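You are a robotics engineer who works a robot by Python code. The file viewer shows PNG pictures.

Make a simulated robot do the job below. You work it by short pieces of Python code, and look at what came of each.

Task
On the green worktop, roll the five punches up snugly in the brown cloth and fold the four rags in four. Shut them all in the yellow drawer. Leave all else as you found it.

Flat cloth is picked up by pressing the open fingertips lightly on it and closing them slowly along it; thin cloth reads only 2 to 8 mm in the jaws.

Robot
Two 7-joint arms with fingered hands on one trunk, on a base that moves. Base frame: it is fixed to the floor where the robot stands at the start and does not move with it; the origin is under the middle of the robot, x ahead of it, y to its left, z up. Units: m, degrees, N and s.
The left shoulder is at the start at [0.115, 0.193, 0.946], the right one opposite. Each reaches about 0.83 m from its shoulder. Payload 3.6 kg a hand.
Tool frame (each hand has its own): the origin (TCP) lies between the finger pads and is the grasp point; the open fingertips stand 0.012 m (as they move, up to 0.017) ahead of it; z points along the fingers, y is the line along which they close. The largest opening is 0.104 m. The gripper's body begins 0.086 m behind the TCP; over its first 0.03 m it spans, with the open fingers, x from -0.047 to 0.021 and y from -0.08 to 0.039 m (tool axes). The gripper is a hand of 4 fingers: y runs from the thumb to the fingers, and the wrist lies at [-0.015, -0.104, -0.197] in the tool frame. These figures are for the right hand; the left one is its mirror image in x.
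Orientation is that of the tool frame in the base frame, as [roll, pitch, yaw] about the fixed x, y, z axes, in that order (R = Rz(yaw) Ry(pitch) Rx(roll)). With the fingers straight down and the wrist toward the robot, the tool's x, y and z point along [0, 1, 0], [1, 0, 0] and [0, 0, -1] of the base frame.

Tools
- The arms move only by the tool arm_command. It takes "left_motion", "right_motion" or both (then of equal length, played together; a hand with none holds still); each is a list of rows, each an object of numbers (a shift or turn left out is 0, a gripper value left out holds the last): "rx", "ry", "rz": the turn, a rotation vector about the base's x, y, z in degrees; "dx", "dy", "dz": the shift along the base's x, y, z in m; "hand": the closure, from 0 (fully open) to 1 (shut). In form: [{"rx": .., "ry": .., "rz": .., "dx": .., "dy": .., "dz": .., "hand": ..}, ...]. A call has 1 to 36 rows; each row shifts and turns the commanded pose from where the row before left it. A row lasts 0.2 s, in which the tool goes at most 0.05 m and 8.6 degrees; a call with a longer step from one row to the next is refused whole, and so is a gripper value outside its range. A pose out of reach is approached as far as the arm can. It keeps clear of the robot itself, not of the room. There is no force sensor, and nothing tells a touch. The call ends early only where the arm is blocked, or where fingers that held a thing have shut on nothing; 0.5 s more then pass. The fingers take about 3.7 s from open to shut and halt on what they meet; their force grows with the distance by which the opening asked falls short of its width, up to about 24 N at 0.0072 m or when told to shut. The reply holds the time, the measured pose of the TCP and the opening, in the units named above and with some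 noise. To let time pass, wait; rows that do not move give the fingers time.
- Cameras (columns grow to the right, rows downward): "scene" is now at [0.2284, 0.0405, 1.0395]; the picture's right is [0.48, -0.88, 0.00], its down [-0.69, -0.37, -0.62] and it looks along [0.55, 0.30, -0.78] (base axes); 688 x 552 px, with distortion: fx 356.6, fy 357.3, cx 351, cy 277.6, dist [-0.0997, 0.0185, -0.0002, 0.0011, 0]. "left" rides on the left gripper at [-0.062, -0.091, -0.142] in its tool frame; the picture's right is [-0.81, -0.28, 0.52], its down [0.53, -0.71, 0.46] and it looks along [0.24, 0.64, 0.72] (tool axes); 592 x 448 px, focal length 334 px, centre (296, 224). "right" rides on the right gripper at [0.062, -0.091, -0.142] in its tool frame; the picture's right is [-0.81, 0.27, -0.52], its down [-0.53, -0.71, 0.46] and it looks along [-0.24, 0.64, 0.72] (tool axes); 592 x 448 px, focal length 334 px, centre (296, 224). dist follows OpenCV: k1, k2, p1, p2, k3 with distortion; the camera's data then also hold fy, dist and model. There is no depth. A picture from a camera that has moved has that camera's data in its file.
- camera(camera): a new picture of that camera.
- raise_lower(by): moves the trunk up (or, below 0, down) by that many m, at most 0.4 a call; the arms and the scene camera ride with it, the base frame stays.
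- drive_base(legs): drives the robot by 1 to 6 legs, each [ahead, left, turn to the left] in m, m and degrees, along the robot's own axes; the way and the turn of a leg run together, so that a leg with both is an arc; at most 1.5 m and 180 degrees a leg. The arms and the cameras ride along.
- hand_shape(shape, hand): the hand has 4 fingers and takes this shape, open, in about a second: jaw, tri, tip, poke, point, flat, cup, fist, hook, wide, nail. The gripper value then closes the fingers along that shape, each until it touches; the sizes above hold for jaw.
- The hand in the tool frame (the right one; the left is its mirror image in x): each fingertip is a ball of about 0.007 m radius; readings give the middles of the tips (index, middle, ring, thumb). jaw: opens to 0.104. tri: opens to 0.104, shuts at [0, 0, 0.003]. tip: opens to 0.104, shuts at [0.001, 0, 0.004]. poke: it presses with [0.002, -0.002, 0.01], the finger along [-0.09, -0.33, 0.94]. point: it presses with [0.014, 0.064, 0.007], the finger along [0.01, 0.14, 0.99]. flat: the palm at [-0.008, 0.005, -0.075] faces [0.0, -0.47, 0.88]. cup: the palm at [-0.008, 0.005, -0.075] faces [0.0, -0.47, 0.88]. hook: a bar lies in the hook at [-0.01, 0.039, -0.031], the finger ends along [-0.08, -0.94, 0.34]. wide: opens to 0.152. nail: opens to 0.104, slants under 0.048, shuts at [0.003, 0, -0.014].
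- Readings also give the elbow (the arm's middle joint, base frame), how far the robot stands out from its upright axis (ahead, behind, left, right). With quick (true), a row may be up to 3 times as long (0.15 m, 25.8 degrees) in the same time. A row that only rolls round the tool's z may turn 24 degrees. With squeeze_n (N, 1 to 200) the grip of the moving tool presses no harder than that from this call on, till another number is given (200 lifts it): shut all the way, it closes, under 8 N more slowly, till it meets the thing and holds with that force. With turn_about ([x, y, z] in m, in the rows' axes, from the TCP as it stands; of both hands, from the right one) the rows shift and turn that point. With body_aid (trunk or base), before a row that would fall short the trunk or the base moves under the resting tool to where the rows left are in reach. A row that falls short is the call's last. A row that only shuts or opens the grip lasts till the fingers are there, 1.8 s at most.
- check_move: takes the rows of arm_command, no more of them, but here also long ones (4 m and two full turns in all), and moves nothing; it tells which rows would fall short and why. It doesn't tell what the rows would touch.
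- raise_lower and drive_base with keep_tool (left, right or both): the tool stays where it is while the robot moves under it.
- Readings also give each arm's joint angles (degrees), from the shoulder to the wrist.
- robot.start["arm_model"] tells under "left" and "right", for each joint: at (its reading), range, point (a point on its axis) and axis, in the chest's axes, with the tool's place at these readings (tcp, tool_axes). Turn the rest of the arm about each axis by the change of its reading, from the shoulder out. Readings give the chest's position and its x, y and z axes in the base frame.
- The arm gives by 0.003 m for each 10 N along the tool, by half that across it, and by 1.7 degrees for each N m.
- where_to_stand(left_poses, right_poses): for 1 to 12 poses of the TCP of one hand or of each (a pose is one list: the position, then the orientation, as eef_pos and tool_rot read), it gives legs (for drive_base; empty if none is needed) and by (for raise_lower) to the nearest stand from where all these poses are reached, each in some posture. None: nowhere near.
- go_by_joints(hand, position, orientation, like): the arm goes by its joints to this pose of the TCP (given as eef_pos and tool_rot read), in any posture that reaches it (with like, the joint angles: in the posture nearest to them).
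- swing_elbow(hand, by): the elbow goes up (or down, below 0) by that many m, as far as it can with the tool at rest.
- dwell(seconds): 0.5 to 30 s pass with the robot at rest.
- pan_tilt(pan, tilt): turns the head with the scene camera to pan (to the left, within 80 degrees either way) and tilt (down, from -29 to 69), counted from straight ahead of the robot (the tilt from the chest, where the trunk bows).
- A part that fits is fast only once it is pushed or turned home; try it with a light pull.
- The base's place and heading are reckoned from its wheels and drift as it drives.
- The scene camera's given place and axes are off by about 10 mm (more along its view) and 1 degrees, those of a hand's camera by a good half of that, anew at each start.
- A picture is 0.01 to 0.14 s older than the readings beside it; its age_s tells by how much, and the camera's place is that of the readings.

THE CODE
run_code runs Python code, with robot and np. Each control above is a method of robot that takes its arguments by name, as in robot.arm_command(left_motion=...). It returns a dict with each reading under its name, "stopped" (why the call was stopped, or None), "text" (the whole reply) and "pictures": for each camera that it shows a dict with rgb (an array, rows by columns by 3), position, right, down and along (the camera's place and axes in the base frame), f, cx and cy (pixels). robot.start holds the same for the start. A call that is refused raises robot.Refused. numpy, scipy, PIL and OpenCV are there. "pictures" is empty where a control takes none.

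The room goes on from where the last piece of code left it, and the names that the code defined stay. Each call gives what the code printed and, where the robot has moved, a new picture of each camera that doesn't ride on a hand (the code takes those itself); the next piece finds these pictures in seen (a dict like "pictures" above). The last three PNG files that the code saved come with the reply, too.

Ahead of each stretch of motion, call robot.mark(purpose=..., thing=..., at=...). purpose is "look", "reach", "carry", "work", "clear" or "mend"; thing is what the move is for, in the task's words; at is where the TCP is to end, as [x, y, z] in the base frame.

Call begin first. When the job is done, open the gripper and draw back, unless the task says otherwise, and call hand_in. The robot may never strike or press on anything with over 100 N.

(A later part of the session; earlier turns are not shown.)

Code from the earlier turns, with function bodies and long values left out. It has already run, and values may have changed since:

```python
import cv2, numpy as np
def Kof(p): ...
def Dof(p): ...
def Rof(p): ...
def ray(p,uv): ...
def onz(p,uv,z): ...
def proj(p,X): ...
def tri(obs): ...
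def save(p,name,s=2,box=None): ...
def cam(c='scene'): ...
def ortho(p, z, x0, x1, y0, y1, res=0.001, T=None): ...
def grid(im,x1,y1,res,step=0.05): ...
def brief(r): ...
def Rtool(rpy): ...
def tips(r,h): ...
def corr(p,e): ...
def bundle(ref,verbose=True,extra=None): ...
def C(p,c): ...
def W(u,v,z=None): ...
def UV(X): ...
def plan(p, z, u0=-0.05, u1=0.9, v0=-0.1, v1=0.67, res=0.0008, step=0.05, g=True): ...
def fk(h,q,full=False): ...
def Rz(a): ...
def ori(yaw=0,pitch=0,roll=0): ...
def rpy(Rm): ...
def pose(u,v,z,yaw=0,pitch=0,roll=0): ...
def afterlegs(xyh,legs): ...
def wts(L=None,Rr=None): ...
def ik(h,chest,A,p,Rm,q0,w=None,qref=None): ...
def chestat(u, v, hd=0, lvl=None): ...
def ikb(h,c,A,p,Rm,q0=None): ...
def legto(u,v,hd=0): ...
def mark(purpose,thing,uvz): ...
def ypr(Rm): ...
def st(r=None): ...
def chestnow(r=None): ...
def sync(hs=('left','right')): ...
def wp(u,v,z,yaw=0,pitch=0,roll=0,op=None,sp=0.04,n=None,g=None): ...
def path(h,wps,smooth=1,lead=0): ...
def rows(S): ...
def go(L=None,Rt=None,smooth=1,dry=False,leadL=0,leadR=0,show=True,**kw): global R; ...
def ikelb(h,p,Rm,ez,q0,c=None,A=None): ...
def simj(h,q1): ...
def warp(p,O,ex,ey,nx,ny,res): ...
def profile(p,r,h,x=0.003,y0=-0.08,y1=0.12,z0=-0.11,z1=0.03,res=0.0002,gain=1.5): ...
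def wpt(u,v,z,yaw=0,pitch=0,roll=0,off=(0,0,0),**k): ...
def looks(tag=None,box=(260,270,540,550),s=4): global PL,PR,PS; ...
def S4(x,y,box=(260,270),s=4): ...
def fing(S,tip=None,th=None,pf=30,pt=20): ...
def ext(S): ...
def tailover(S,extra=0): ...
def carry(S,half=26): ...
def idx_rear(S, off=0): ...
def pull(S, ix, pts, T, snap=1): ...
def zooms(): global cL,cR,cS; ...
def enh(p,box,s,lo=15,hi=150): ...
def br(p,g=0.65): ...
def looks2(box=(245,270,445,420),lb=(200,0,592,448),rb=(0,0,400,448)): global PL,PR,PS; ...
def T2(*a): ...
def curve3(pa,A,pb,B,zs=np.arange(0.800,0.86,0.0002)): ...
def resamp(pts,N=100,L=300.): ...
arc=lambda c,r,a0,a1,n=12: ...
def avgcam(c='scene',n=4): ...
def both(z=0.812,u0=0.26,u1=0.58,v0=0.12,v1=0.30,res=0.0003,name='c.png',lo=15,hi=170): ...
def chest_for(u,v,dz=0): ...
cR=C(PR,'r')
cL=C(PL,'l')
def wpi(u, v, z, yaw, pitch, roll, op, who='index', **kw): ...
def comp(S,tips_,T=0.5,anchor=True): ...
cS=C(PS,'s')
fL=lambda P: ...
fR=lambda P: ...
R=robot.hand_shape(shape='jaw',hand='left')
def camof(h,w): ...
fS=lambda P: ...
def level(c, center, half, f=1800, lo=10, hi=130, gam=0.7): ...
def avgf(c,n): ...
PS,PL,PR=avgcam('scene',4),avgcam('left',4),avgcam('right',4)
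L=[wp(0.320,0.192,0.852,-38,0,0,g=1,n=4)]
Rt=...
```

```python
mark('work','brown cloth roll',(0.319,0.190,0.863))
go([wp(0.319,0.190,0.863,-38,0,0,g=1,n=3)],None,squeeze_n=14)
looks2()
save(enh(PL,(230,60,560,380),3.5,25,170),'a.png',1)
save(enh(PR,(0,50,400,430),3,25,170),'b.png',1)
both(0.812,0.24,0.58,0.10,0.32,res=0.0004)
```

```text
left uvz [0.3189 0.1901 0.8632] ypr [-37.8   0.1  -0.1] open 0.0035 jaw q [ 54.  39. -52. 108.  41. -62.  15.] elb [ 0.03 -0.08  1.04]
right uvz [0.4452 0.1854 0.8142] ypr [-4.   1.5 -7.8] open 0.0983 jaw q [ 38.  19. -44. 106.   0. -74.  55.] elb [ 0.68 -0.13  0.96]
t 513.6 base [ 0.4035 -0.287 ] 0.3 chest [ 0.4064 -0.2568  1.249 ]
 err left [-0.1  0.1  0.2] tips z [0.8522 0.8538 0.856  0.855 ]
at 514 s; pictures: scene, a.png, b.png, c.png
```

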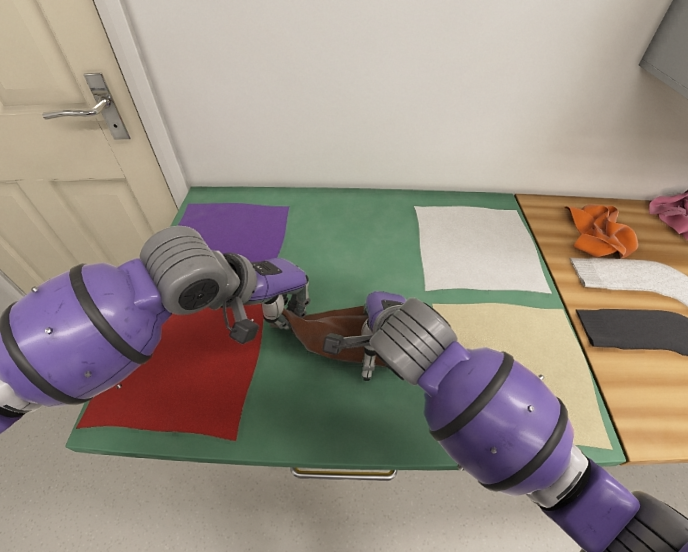

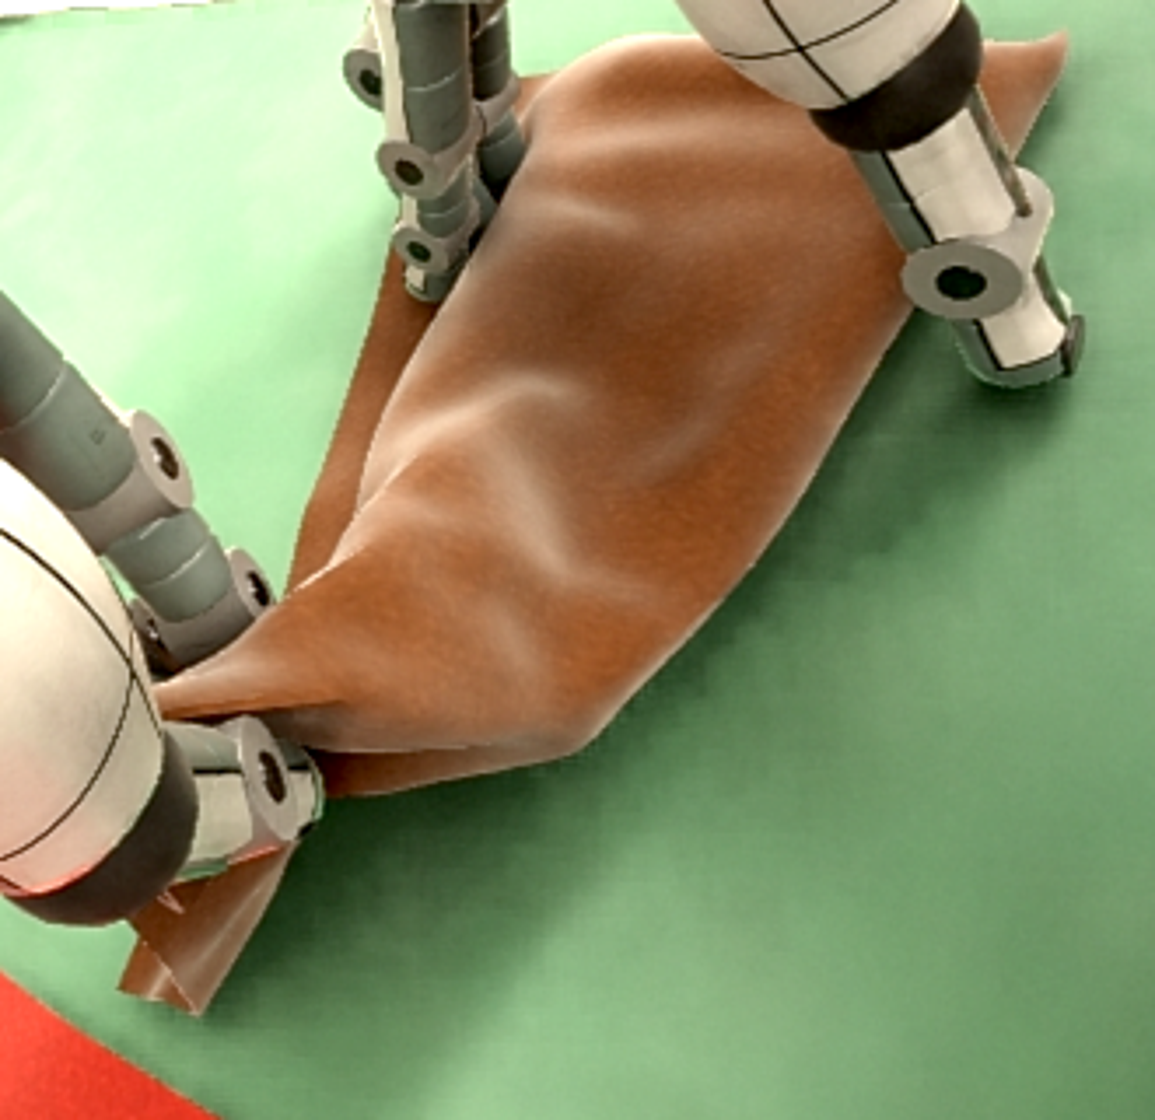

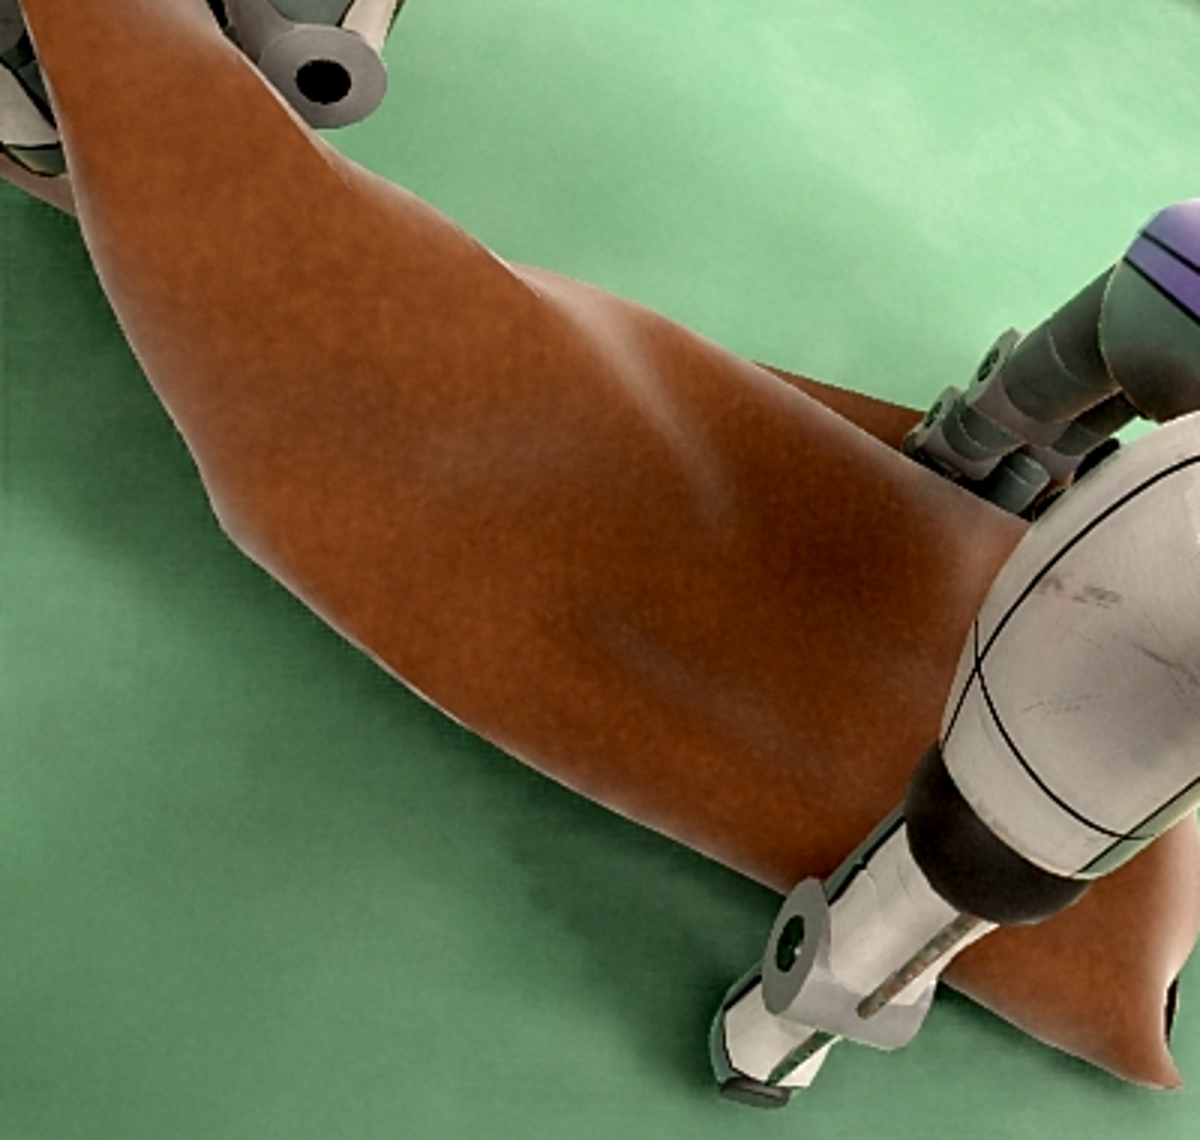

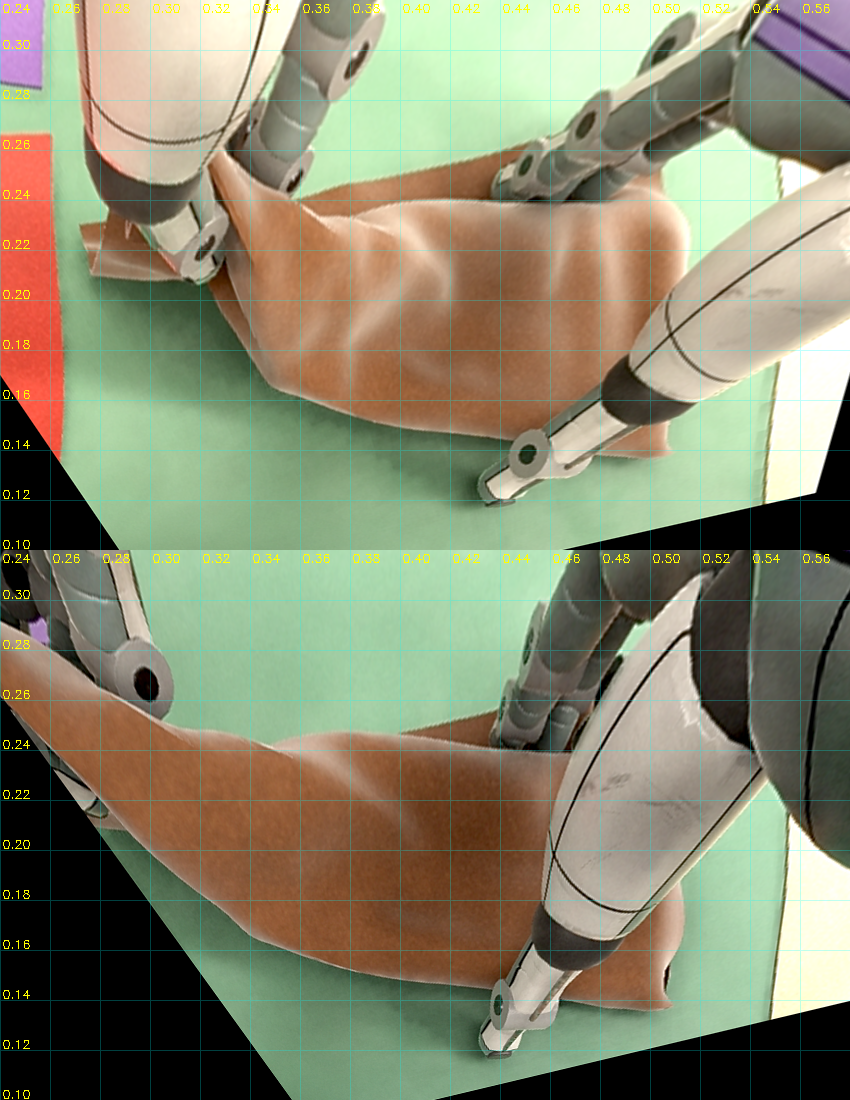

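```python
mark('reach','brown cloth roll',(0.445,0.184,0.8135))
L=[wp(0.319,0.190,0.871,-38,0,0,g=1,n=3),wp(0.319,0.190,0.871,-38,0,0,g=1,n=6),wp(0.319,0.189,0.864,-38,0,0,g=1,n=5)]
Rt=[wp(0.445,0.183,0.8132,-4,2,-8,op=0.085,n=3),wp(0.445,0.183,0.8138,-4,2,-8,op=0.05,n=6),wp(0.445,0.183,0.8142,-4,2,-8,op=0.015,n=6),wp(0.445,0.183,0.8142,-4,2,-8,g=1,n=2)]
go(L,Rt,squeeze_n=12)
print(R['right_fingertips'])
looks2()
save(enh(PL,(230,20,560,380),3,25,170),'a.png',1)
save(enh(PR,(0,50,400,430),3,25,170),'b.png',1)
both(0.812,0.24,0.58,0.10,0.32,res=0.0004)
```

```text
left uvz [0.319  0.1897 0.8641] ypr [-37.9   0.1  -0.1] open 0.0012 jaw q [ 54.  39. -51. 108.  41. -62.  15.] elb [ 0.03 -0.08  1.04]
right uvz [0.4441 0.1848 0.8132] ypr [-3.9  2.  -7.7] open 0.0304 jaw q [ 38.  19. -44. 106.  -0. -74.  55.] elb [ 0.68 -0.13  0.96]
t 517.9 base [ 0.4035 -0.287 ] 0.3 chest [ 0.4063 -0.2568  1.249 ]
 err left [-0.   0.7  0.1] tips z [0.8521 0.8547 0.8569 0.8559]
 err right [-0.9  1.8 -1. ] tips z [0.8041 0.8016 0.8015 0.8026]
[[0.0053, 0.0223, 0.0036], [-0.0106, 0.0226, 0.004], [-0.0268, 0.0234, 0.0019], [0.0006, -0.0211, 0.003]]
at 519 s; pictures: scene, a.png, b.png, c.png
```

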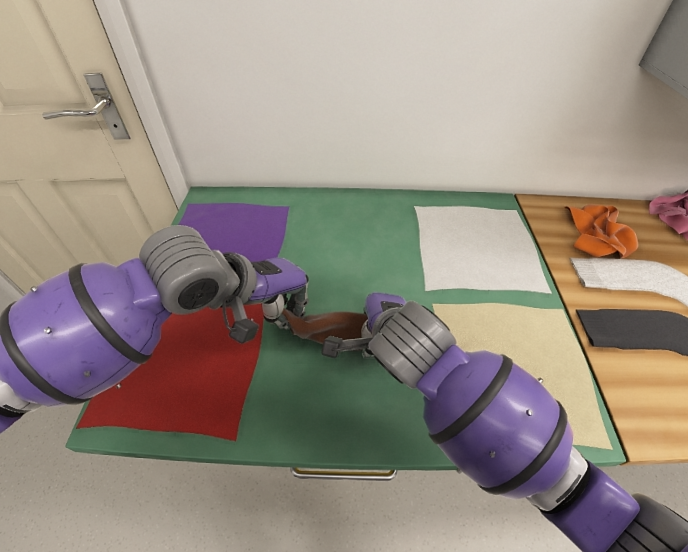

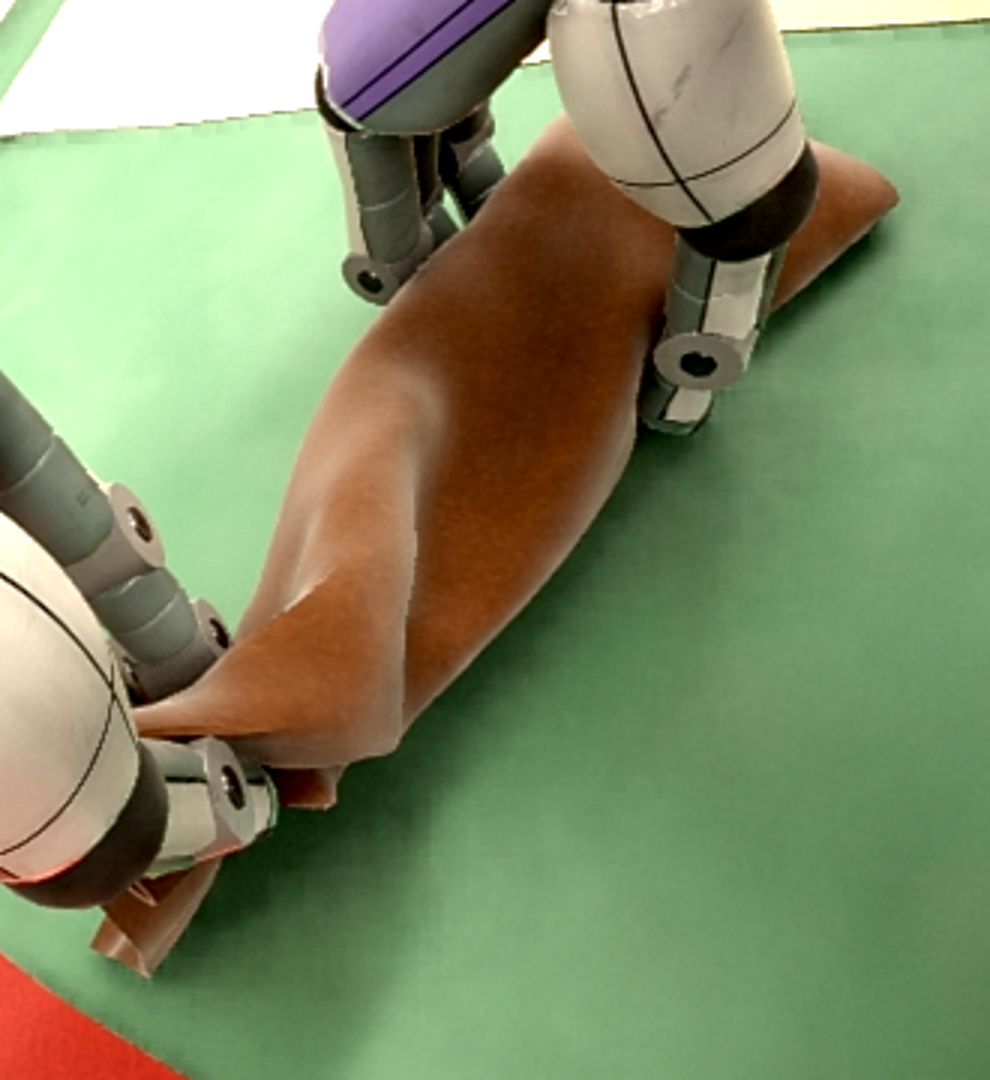

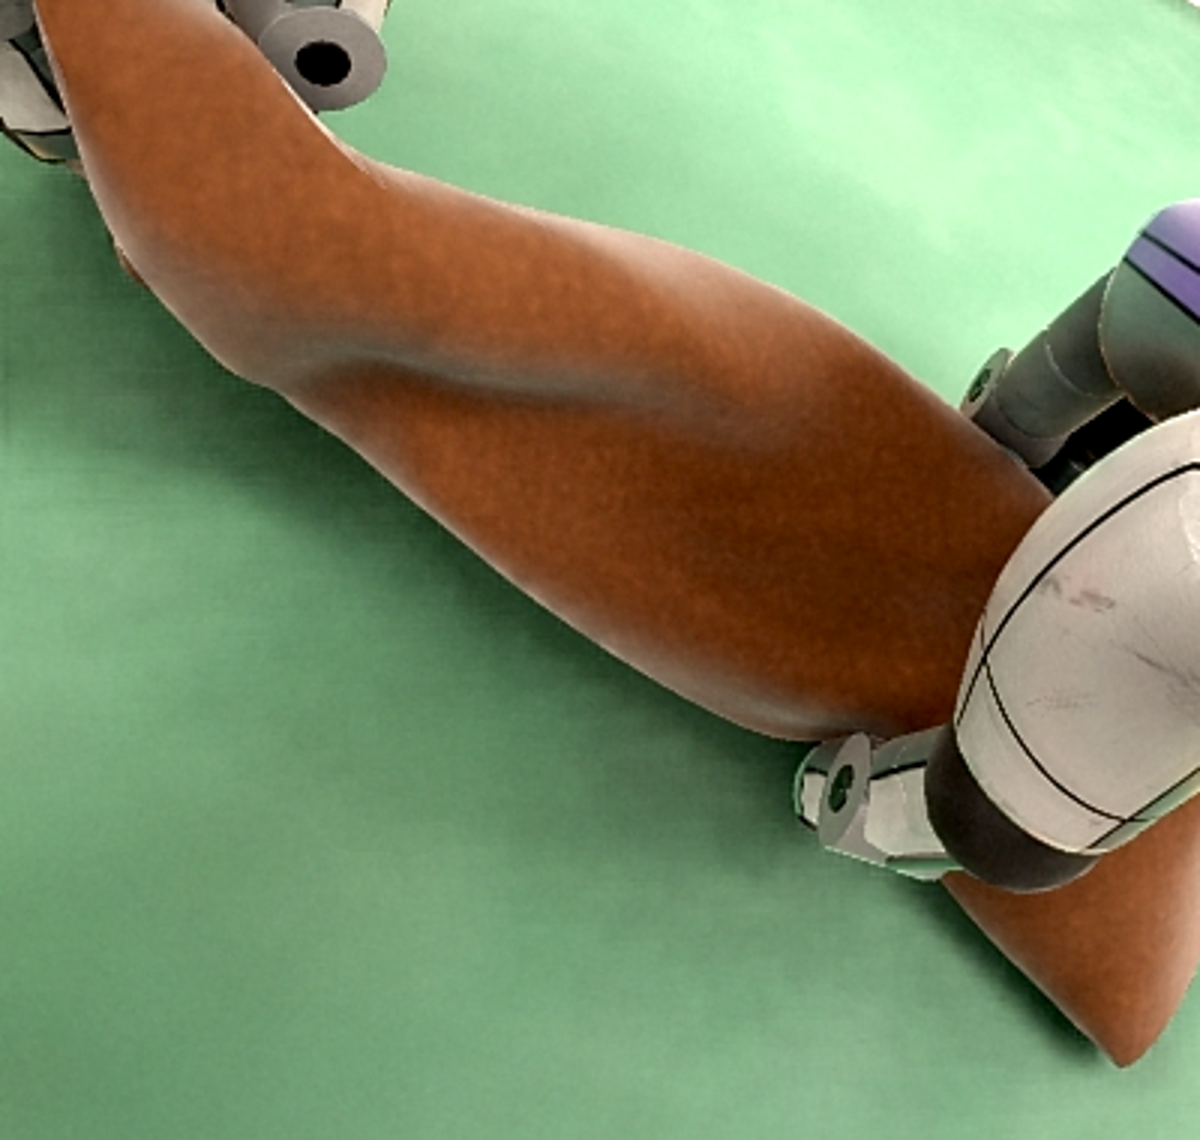

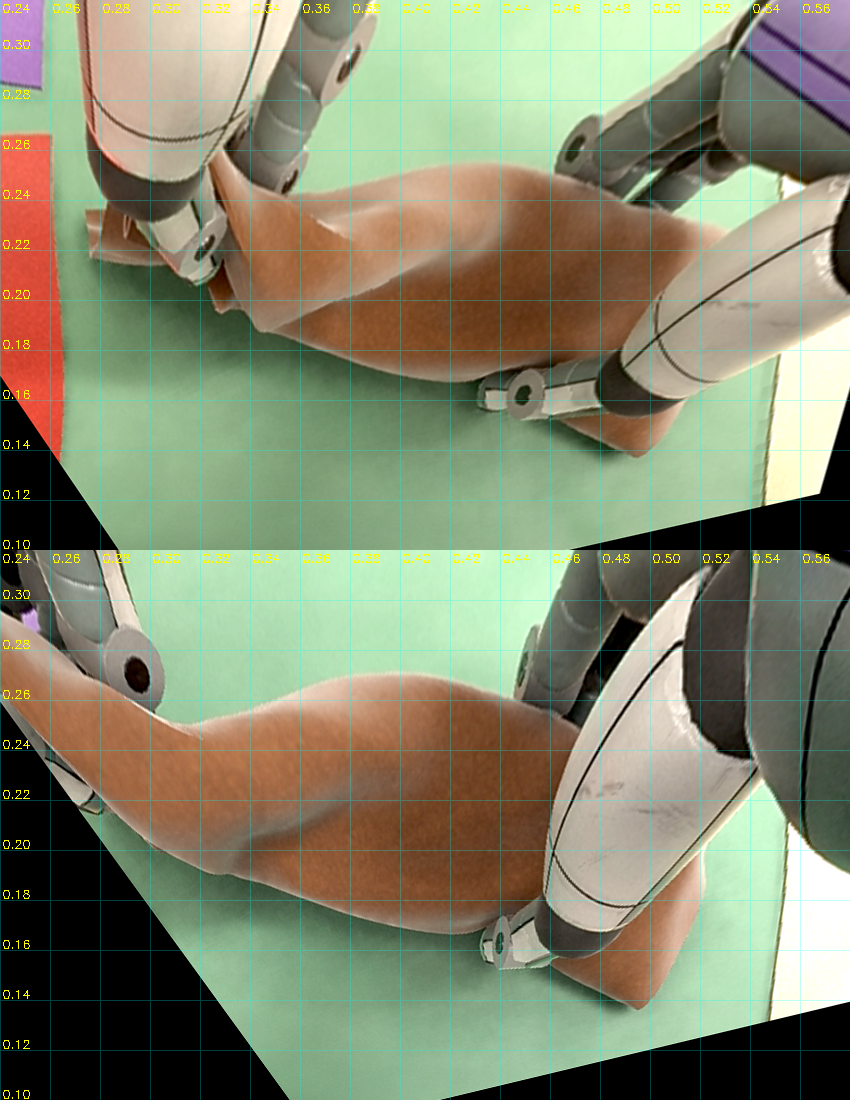

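```python
mark('work','brown cloth roll',(0.445,0.120,0.868))
L=[wp(0.319,0.189,0.866,-38,0,0,g=1,n=3),wp(0.319,0.165,0.895,-38,0,0,g=1,n=5),wp(0.319,0.125,0.908,-38,0,0,g=1,n=5)]
Rt=[wp(0.445,0.183,0.826,-4,2,-6,g=1,n=3),wp(0.445,0.160,0.855,-4,2,-5,g=1,n=5),wp(0.445,0.120,0.868,-4,2,-5,g=1,n=5)]
go(L,Rt,squeeze_n=12)
print(R['right_fingertips'])
looks2()
save(enh(PL,(230,20,560,380),3,25,170),'a.png',1)
save(enh(PR,(0,50,400,430),3,25,170),'b.png',1)
save(enh(PS,(250,270,450,420),5,15,150),'c.png',1)
```

```text
left uvz [0.3187 0.1257 0.9086] ypr [-37.8   0.1  -0.1] open 0.0012 jaw q [ 51.  46. -49. 127.  39. -71.  24.] elb [ 0.01 -0.1   1.05]
right uvz [0.4441 0.1217 0.8677] ypr [-4.1  2.1 -4.7] open 0.0296 jaw q [ 35.  21. -47. 124.  -5. -91.  56.] elb [ 0.69 -0.15  0.96]
t 522.4 base [ 0.4035 -0.287 ] 0.3 chest [ 0.4064 -0.2566  1.2487]
 err left [-0.3  0.7  0.6] tips z [0.8966 0.8992 0.9014 0.9004]
 err right [-0.9  1.7 -0.3] tips z [0.8576 0.8572 0.858  0.857 ]
[[0.0045, 0.0231, 0.0043], [-0.0126, 0.023, 0.0033], [-0.0267, 0.0226, 0.0013], [0.0006, -0.0211, 0.003]]
at 524 s; pictures: scene, a.png, b.png, c.png
```

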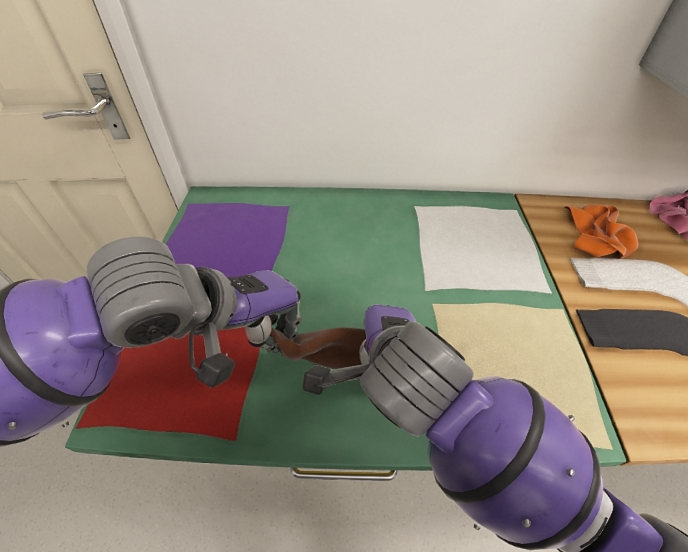

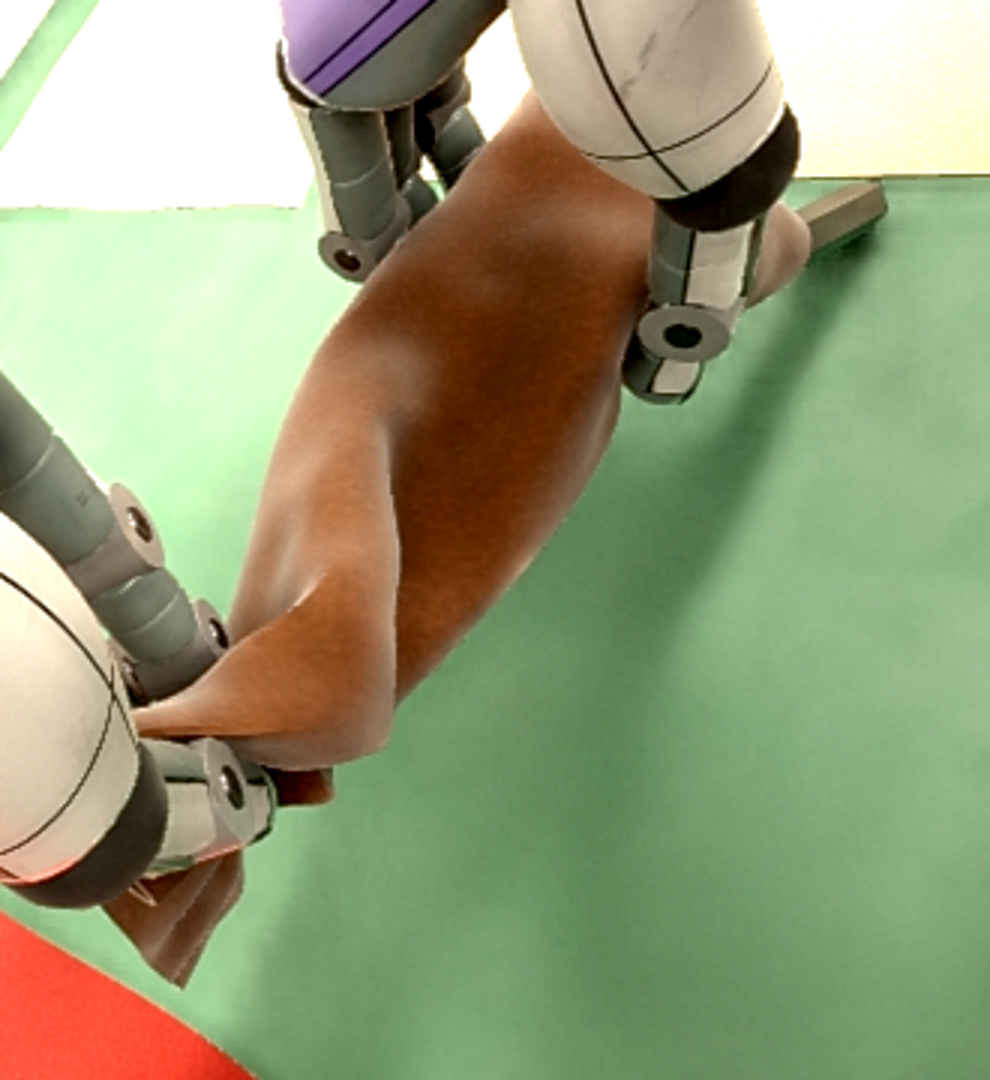

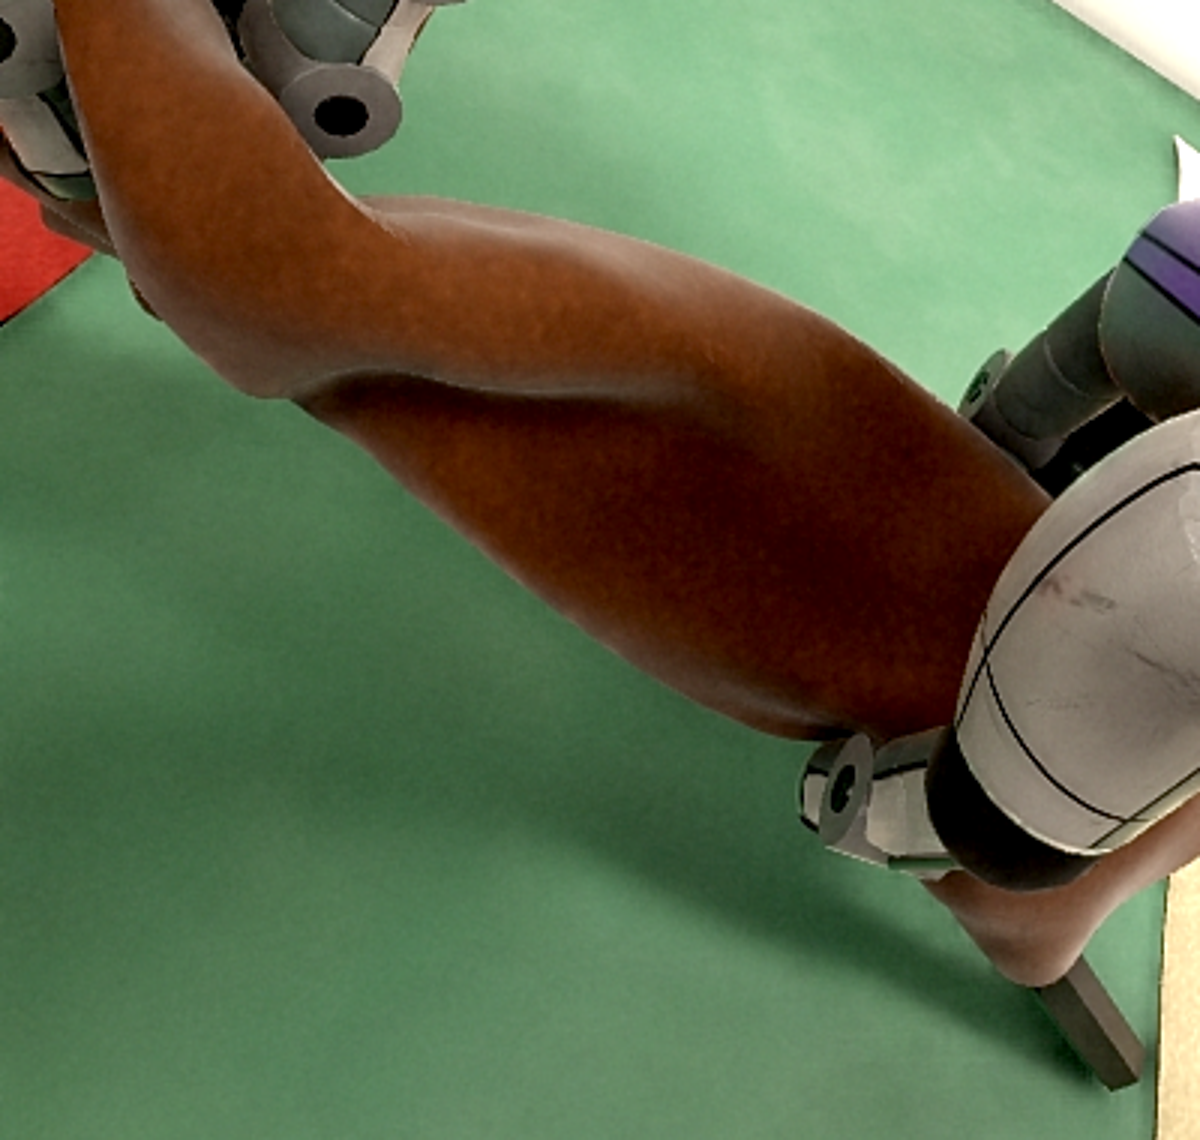

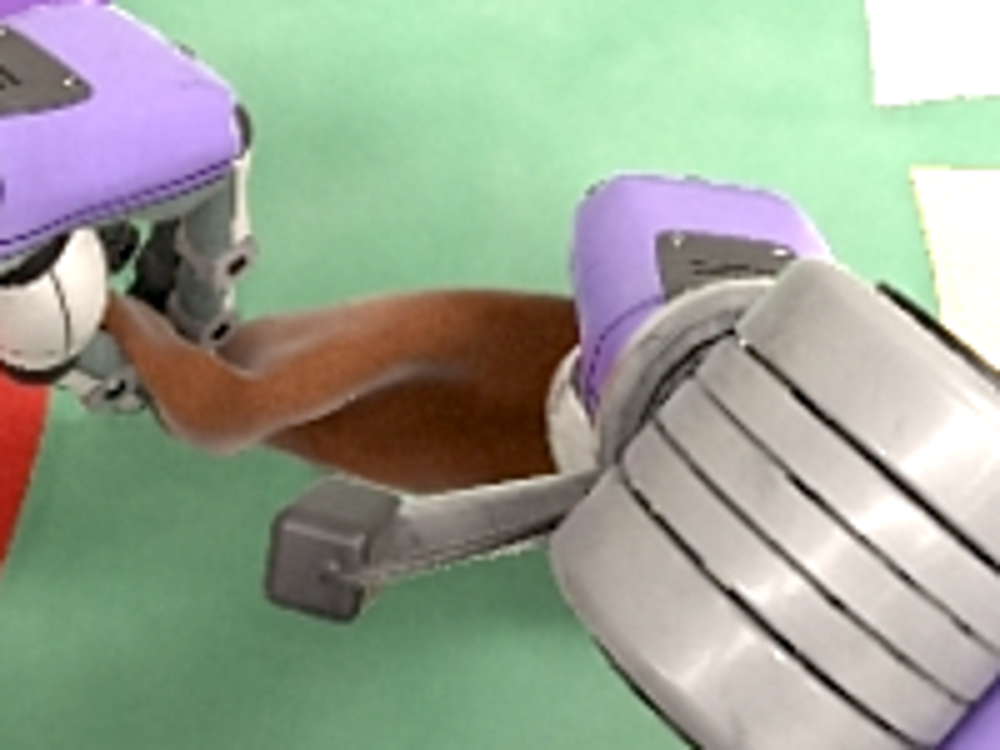

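```python
PS,PL,PR=cam(),avgcam('left',3),avgcam('right',3);zooms()
save(enh(PL,(450,50,560,150),9,25,170),'a.png',1)
save(enh(PR,(280,320,420,440),8,15,150),'b.png',1)
print(UV(cL['position']),UV(cR['position']))
```

```text
[0.3048 0.0175 1.0482] [0.3883 0.0258 1.0111]
at 524 s; pictures: a.png, b.png
```

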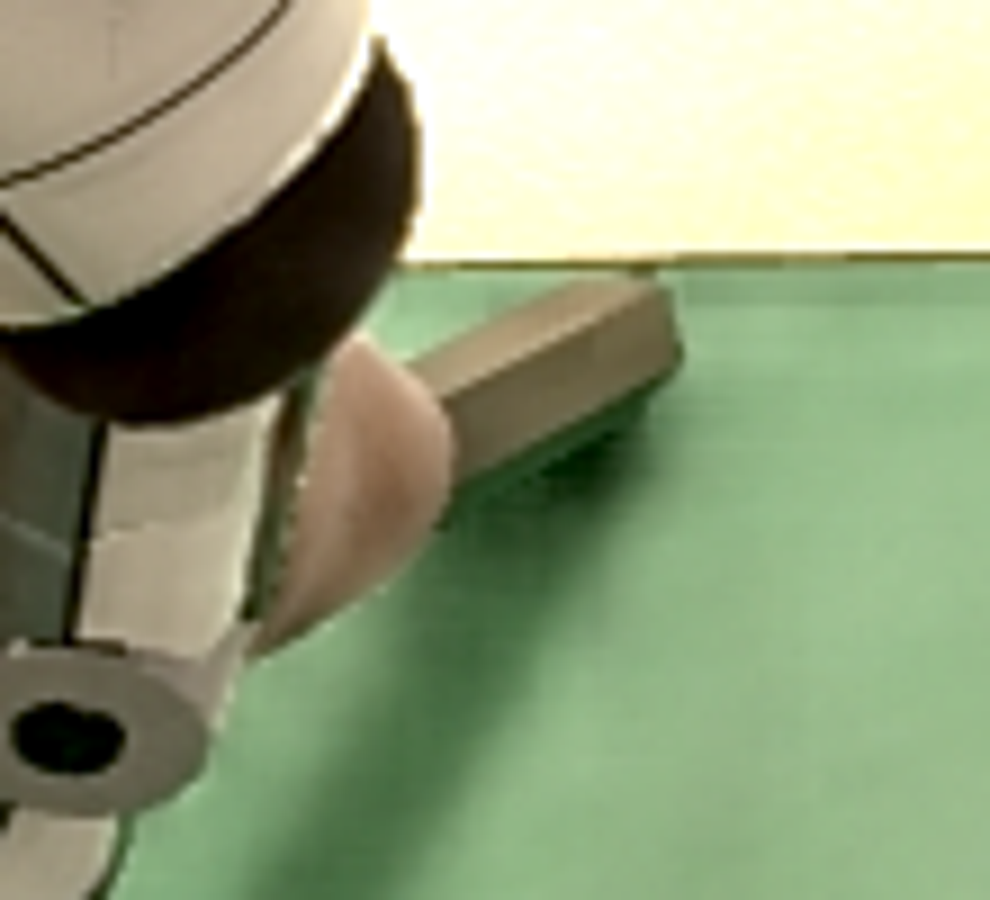

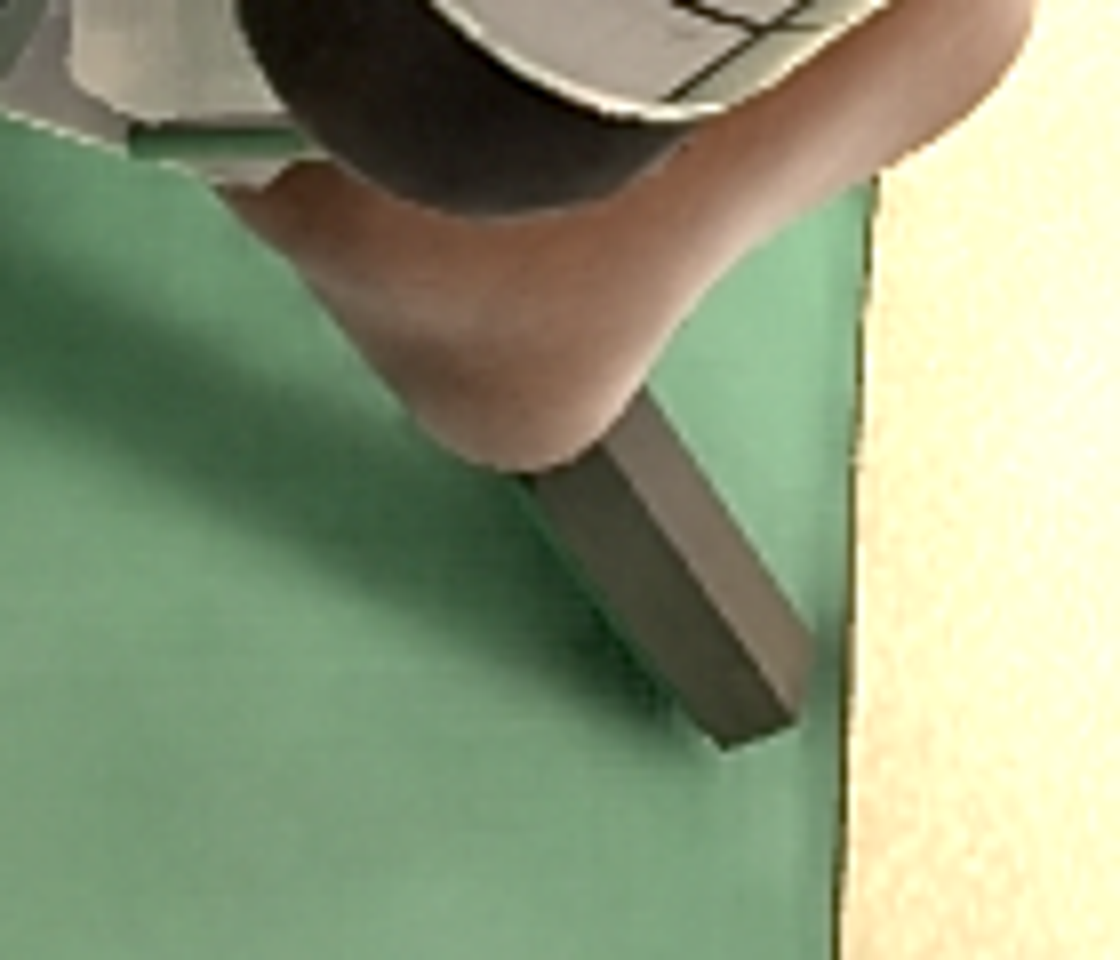

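```python
l=lambda x,y:(450+x/9-0.45,50+y/9-0.45)
r=lambda x,y:(280+x/8-0.44,320+y/8-0.44)
print('corner A',T2((cL,l(660,283)),(cR,r(797,720))))
print('corner B',T2((cL,l(683,358)),(cR,r(725,750))))
for z in (0.806,0.812):print(z,UV(onz(cR,r(725,750),z)[0]),UV(onz(cL,l(683,358),z)[0]))
A=[l(660,283),l(550,343),l(445,402)];B=[r(797,720),r(597,443),r(500,308)]
print(curve3(cL,A,cR,B,zs=np.arange(0.79,0.88,0.0002)))
A=[l(683,358),l(570,425),l(455,490)];B=[r(725,750),r(535,478),r(440,342)]
print(curve3(cL,A,cR,B,zs=np.arange(0.79,0.88,0.0002)))
print('cloth corner',T2((cL,l(450,455)),(cR,r(535,470))))
```

```text
corner A (array([0.5408, 0.0903, 0.8153]), [array([0.8, 0.2]), array([ 0.3, -0.9])])
corner B (array([0.5389, 0.0881, 0.8085]), [array([0.7, 0.2]), array([ 0.3, -0.8])])
0.806 [0.5405 0.0884 0.806 ] [0.5414 0.0894 0.806 ]
0.812 [0.5361 0.0865 0.812 ] [0.5356 0.0876 0.812 ]
[[0.5316 0.0879 0.8246 0.0457]
 [0.5147 0.0905 0.8354 0.0343]
 [0.5002 0.0931 0.8442 0.0303]]
[[0.5311 0.0863 0.8166 0.0306]
 [0.5181 0.0907 0.8226 0.0506]
 [0.5044 0.0946 0.83   0.0332]]
cloth corner (array([0.4968, 0.0913, 0.8419]), [array([0.8, 0.3]), array([ 0.4, -0.9])])
at 524 s; pictures: none, as the robot has not moved
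```

```python
mark('work','brown cloth roll',(0.443,0.162,0.8155))
L=[wp(0.319,0.124,0.874,-38,0,0,g=1,n=4),wp(0.317,0.166,0.838,-38,0,0,g=1,n=7)]
Rt=[wp(0.445,0.119,0.843,-4,2,-5,g=1,n=4),wp(0.443,0.150,0.820,-4,2,-6,g=1,n=5),wp(0.443,0.162,0.8155,-4,2,-6,g=1,n=2)]
go(L,Rt,squeeze_n=12)
looks2()
save(np.hstack([enh(PL,(230,20,592,400),2.5,25,170),enh(PR,(0,68,480,448),2.5,25,170)]),'a.png',0.85)
save(enh(PS,(250,270,450,420),5,15,150),'b.png',1)
both(0.812,0.26,0.60,0.06,0.28,res=0.0004)
```

```text
left uvz [0.3168 0.1661 0.8386] ypr [-37.9   0.1  -0.1] open 0.0012 jaw q [ 50.  41. -52. 110.  38. -59.  16.] elb [ 0.03 -0.1   1.03]
right uvz [0.4417 0.1641 0.8212] ypr [-3.9  2.5 -5.9] open 0.0264 jaw q [ 36.  20. -46. 110.  -3. -78.  56.] elb [ 0.68 -0.14  0.96]
t 526.5 base [ 0.4035 -0.287 ] 0.3 chest [ 0.4064 -0.2578  1.2491]
 err left [-0.2  0.1  0.6] tips z [0.8266 0.8292 0.8314 0.8304]
 err right [-1.3  2.1  5.7] tips z [0.8119 0.8101 0.8134 0.8123]
at 527 s; pictures: scene, a.png, b.png, c.png
```

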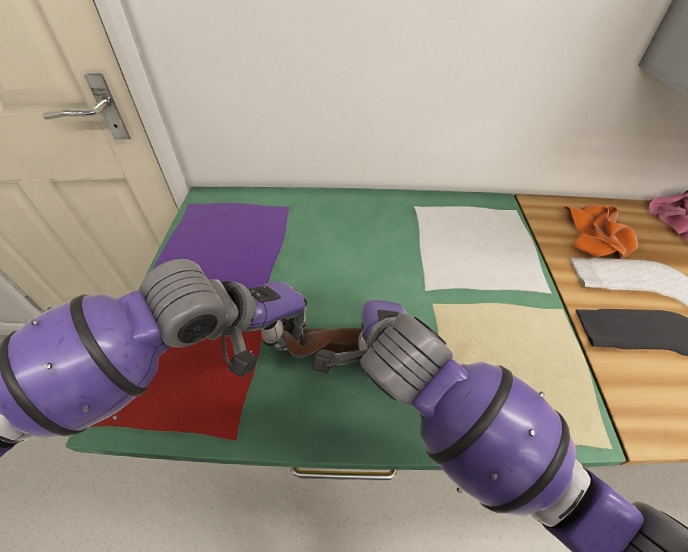

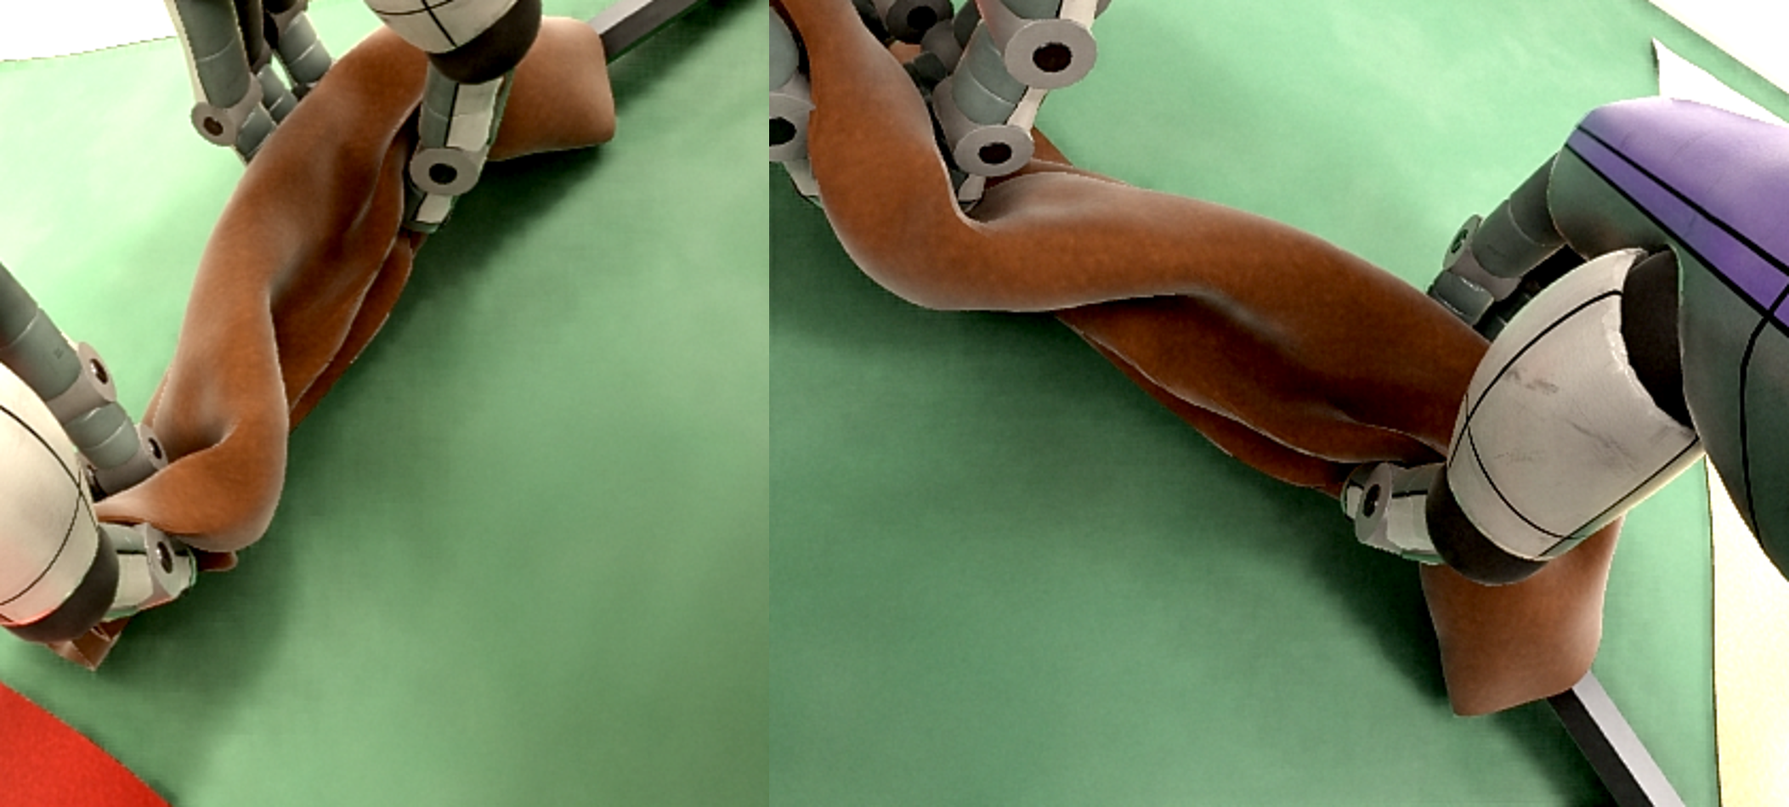

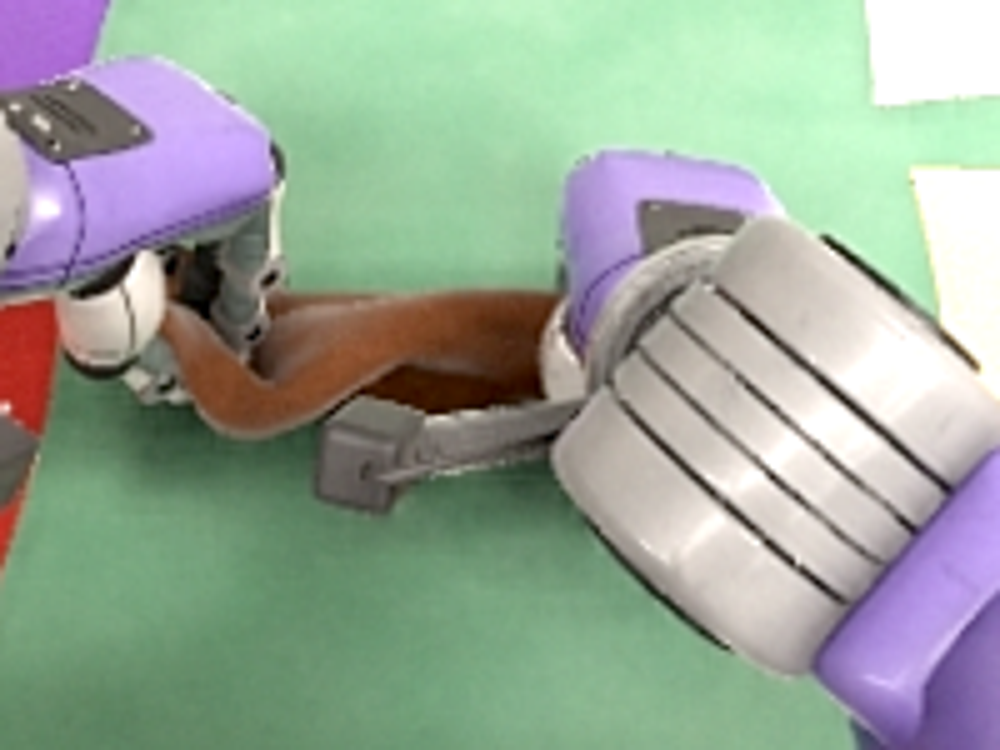

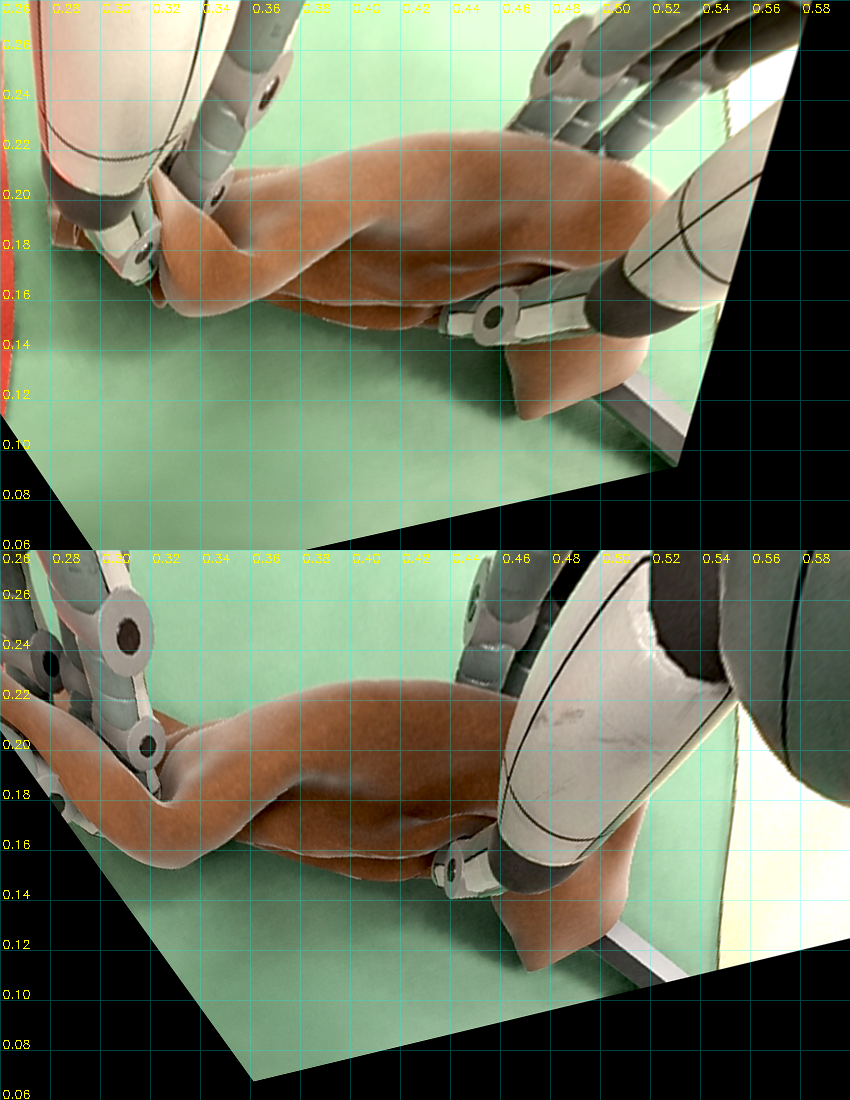

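```python
st()
mark('mend','punch',(0.50,0.15,0.885))
Rt=[wp(0.443,0.163,0.8205,-4,2,-6,op=0.024,n=2),wp(0.443,0.165,0.8195,-4,2,-6,op=0.058,n=9),wp(0.445,0.165,0.835,-4,2,-6,op=0.066,n=2),wp(0.46,0.16,0.875,0,2,-6,op=0.066,n=2),wp(0.50,0.15,0.885,12,4,-4,op=0.06,n=2)]
go(None,Rt,squeeze_n=12)
looks2()
save(np.hstack([enh(PL,(230,0,592,380),2.5,25,170),enh(PR,(0,68,480,448),2.5,25,170)]),'a.png',0.85)
save(enh(PS,(250,270,450,420),5,15,150),'b.png',1)
both(0.812,0.26,0.60,0.06,0.28,res=0.0004)
```

```text
left uvz [0.3168 0.1661 0.8386] ypr [-37.9   0.1  -0.1] open 0.0012 jaw q [ 50.  41. -52. 110.  38. -59.  16.] elb [ 0.03 -0.1   1.03]
right uvz [0.4417 0.1641 0.8212] ypr [-3.9  2.5 -5.9] open 0.0264 jaw q [ 36.  20. -46. 110.  -3. -78.  56.] elb [ 0.68 -0.14  0.96]
t 526.5 base [ 0.4035 -0.287 ] 0.3 chest [ 0.4064 -0.2578  1.2491]
left uvz [0.3167 0.1665 0.8387] ypr [-37.9   0.1  -0.1] open 0.0012 jaw q [ 50.  41. -52. 110.  38. -59.  16.] elb [ 0.03 -0.1   1.03]
right uvz [0.499  0.1512 0.8846] ypr [12.   4.2 -3.7] open 0.0592 jaw q [ 38.  36. -40. 125.  16. -76.  42.] elb [ 0.77 -0.14  1.  ]
t 531.4 base [ 0.4035 -0.287 ] 0.3 chest [ 0.4064 -0.2572  1.2492]
 err right [-1.   1.2 -0.4] tips z [0.8766 0.8756 0.878  0.8725]
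at 531 s; pictures: scene, a.png, b.png, c.png
```

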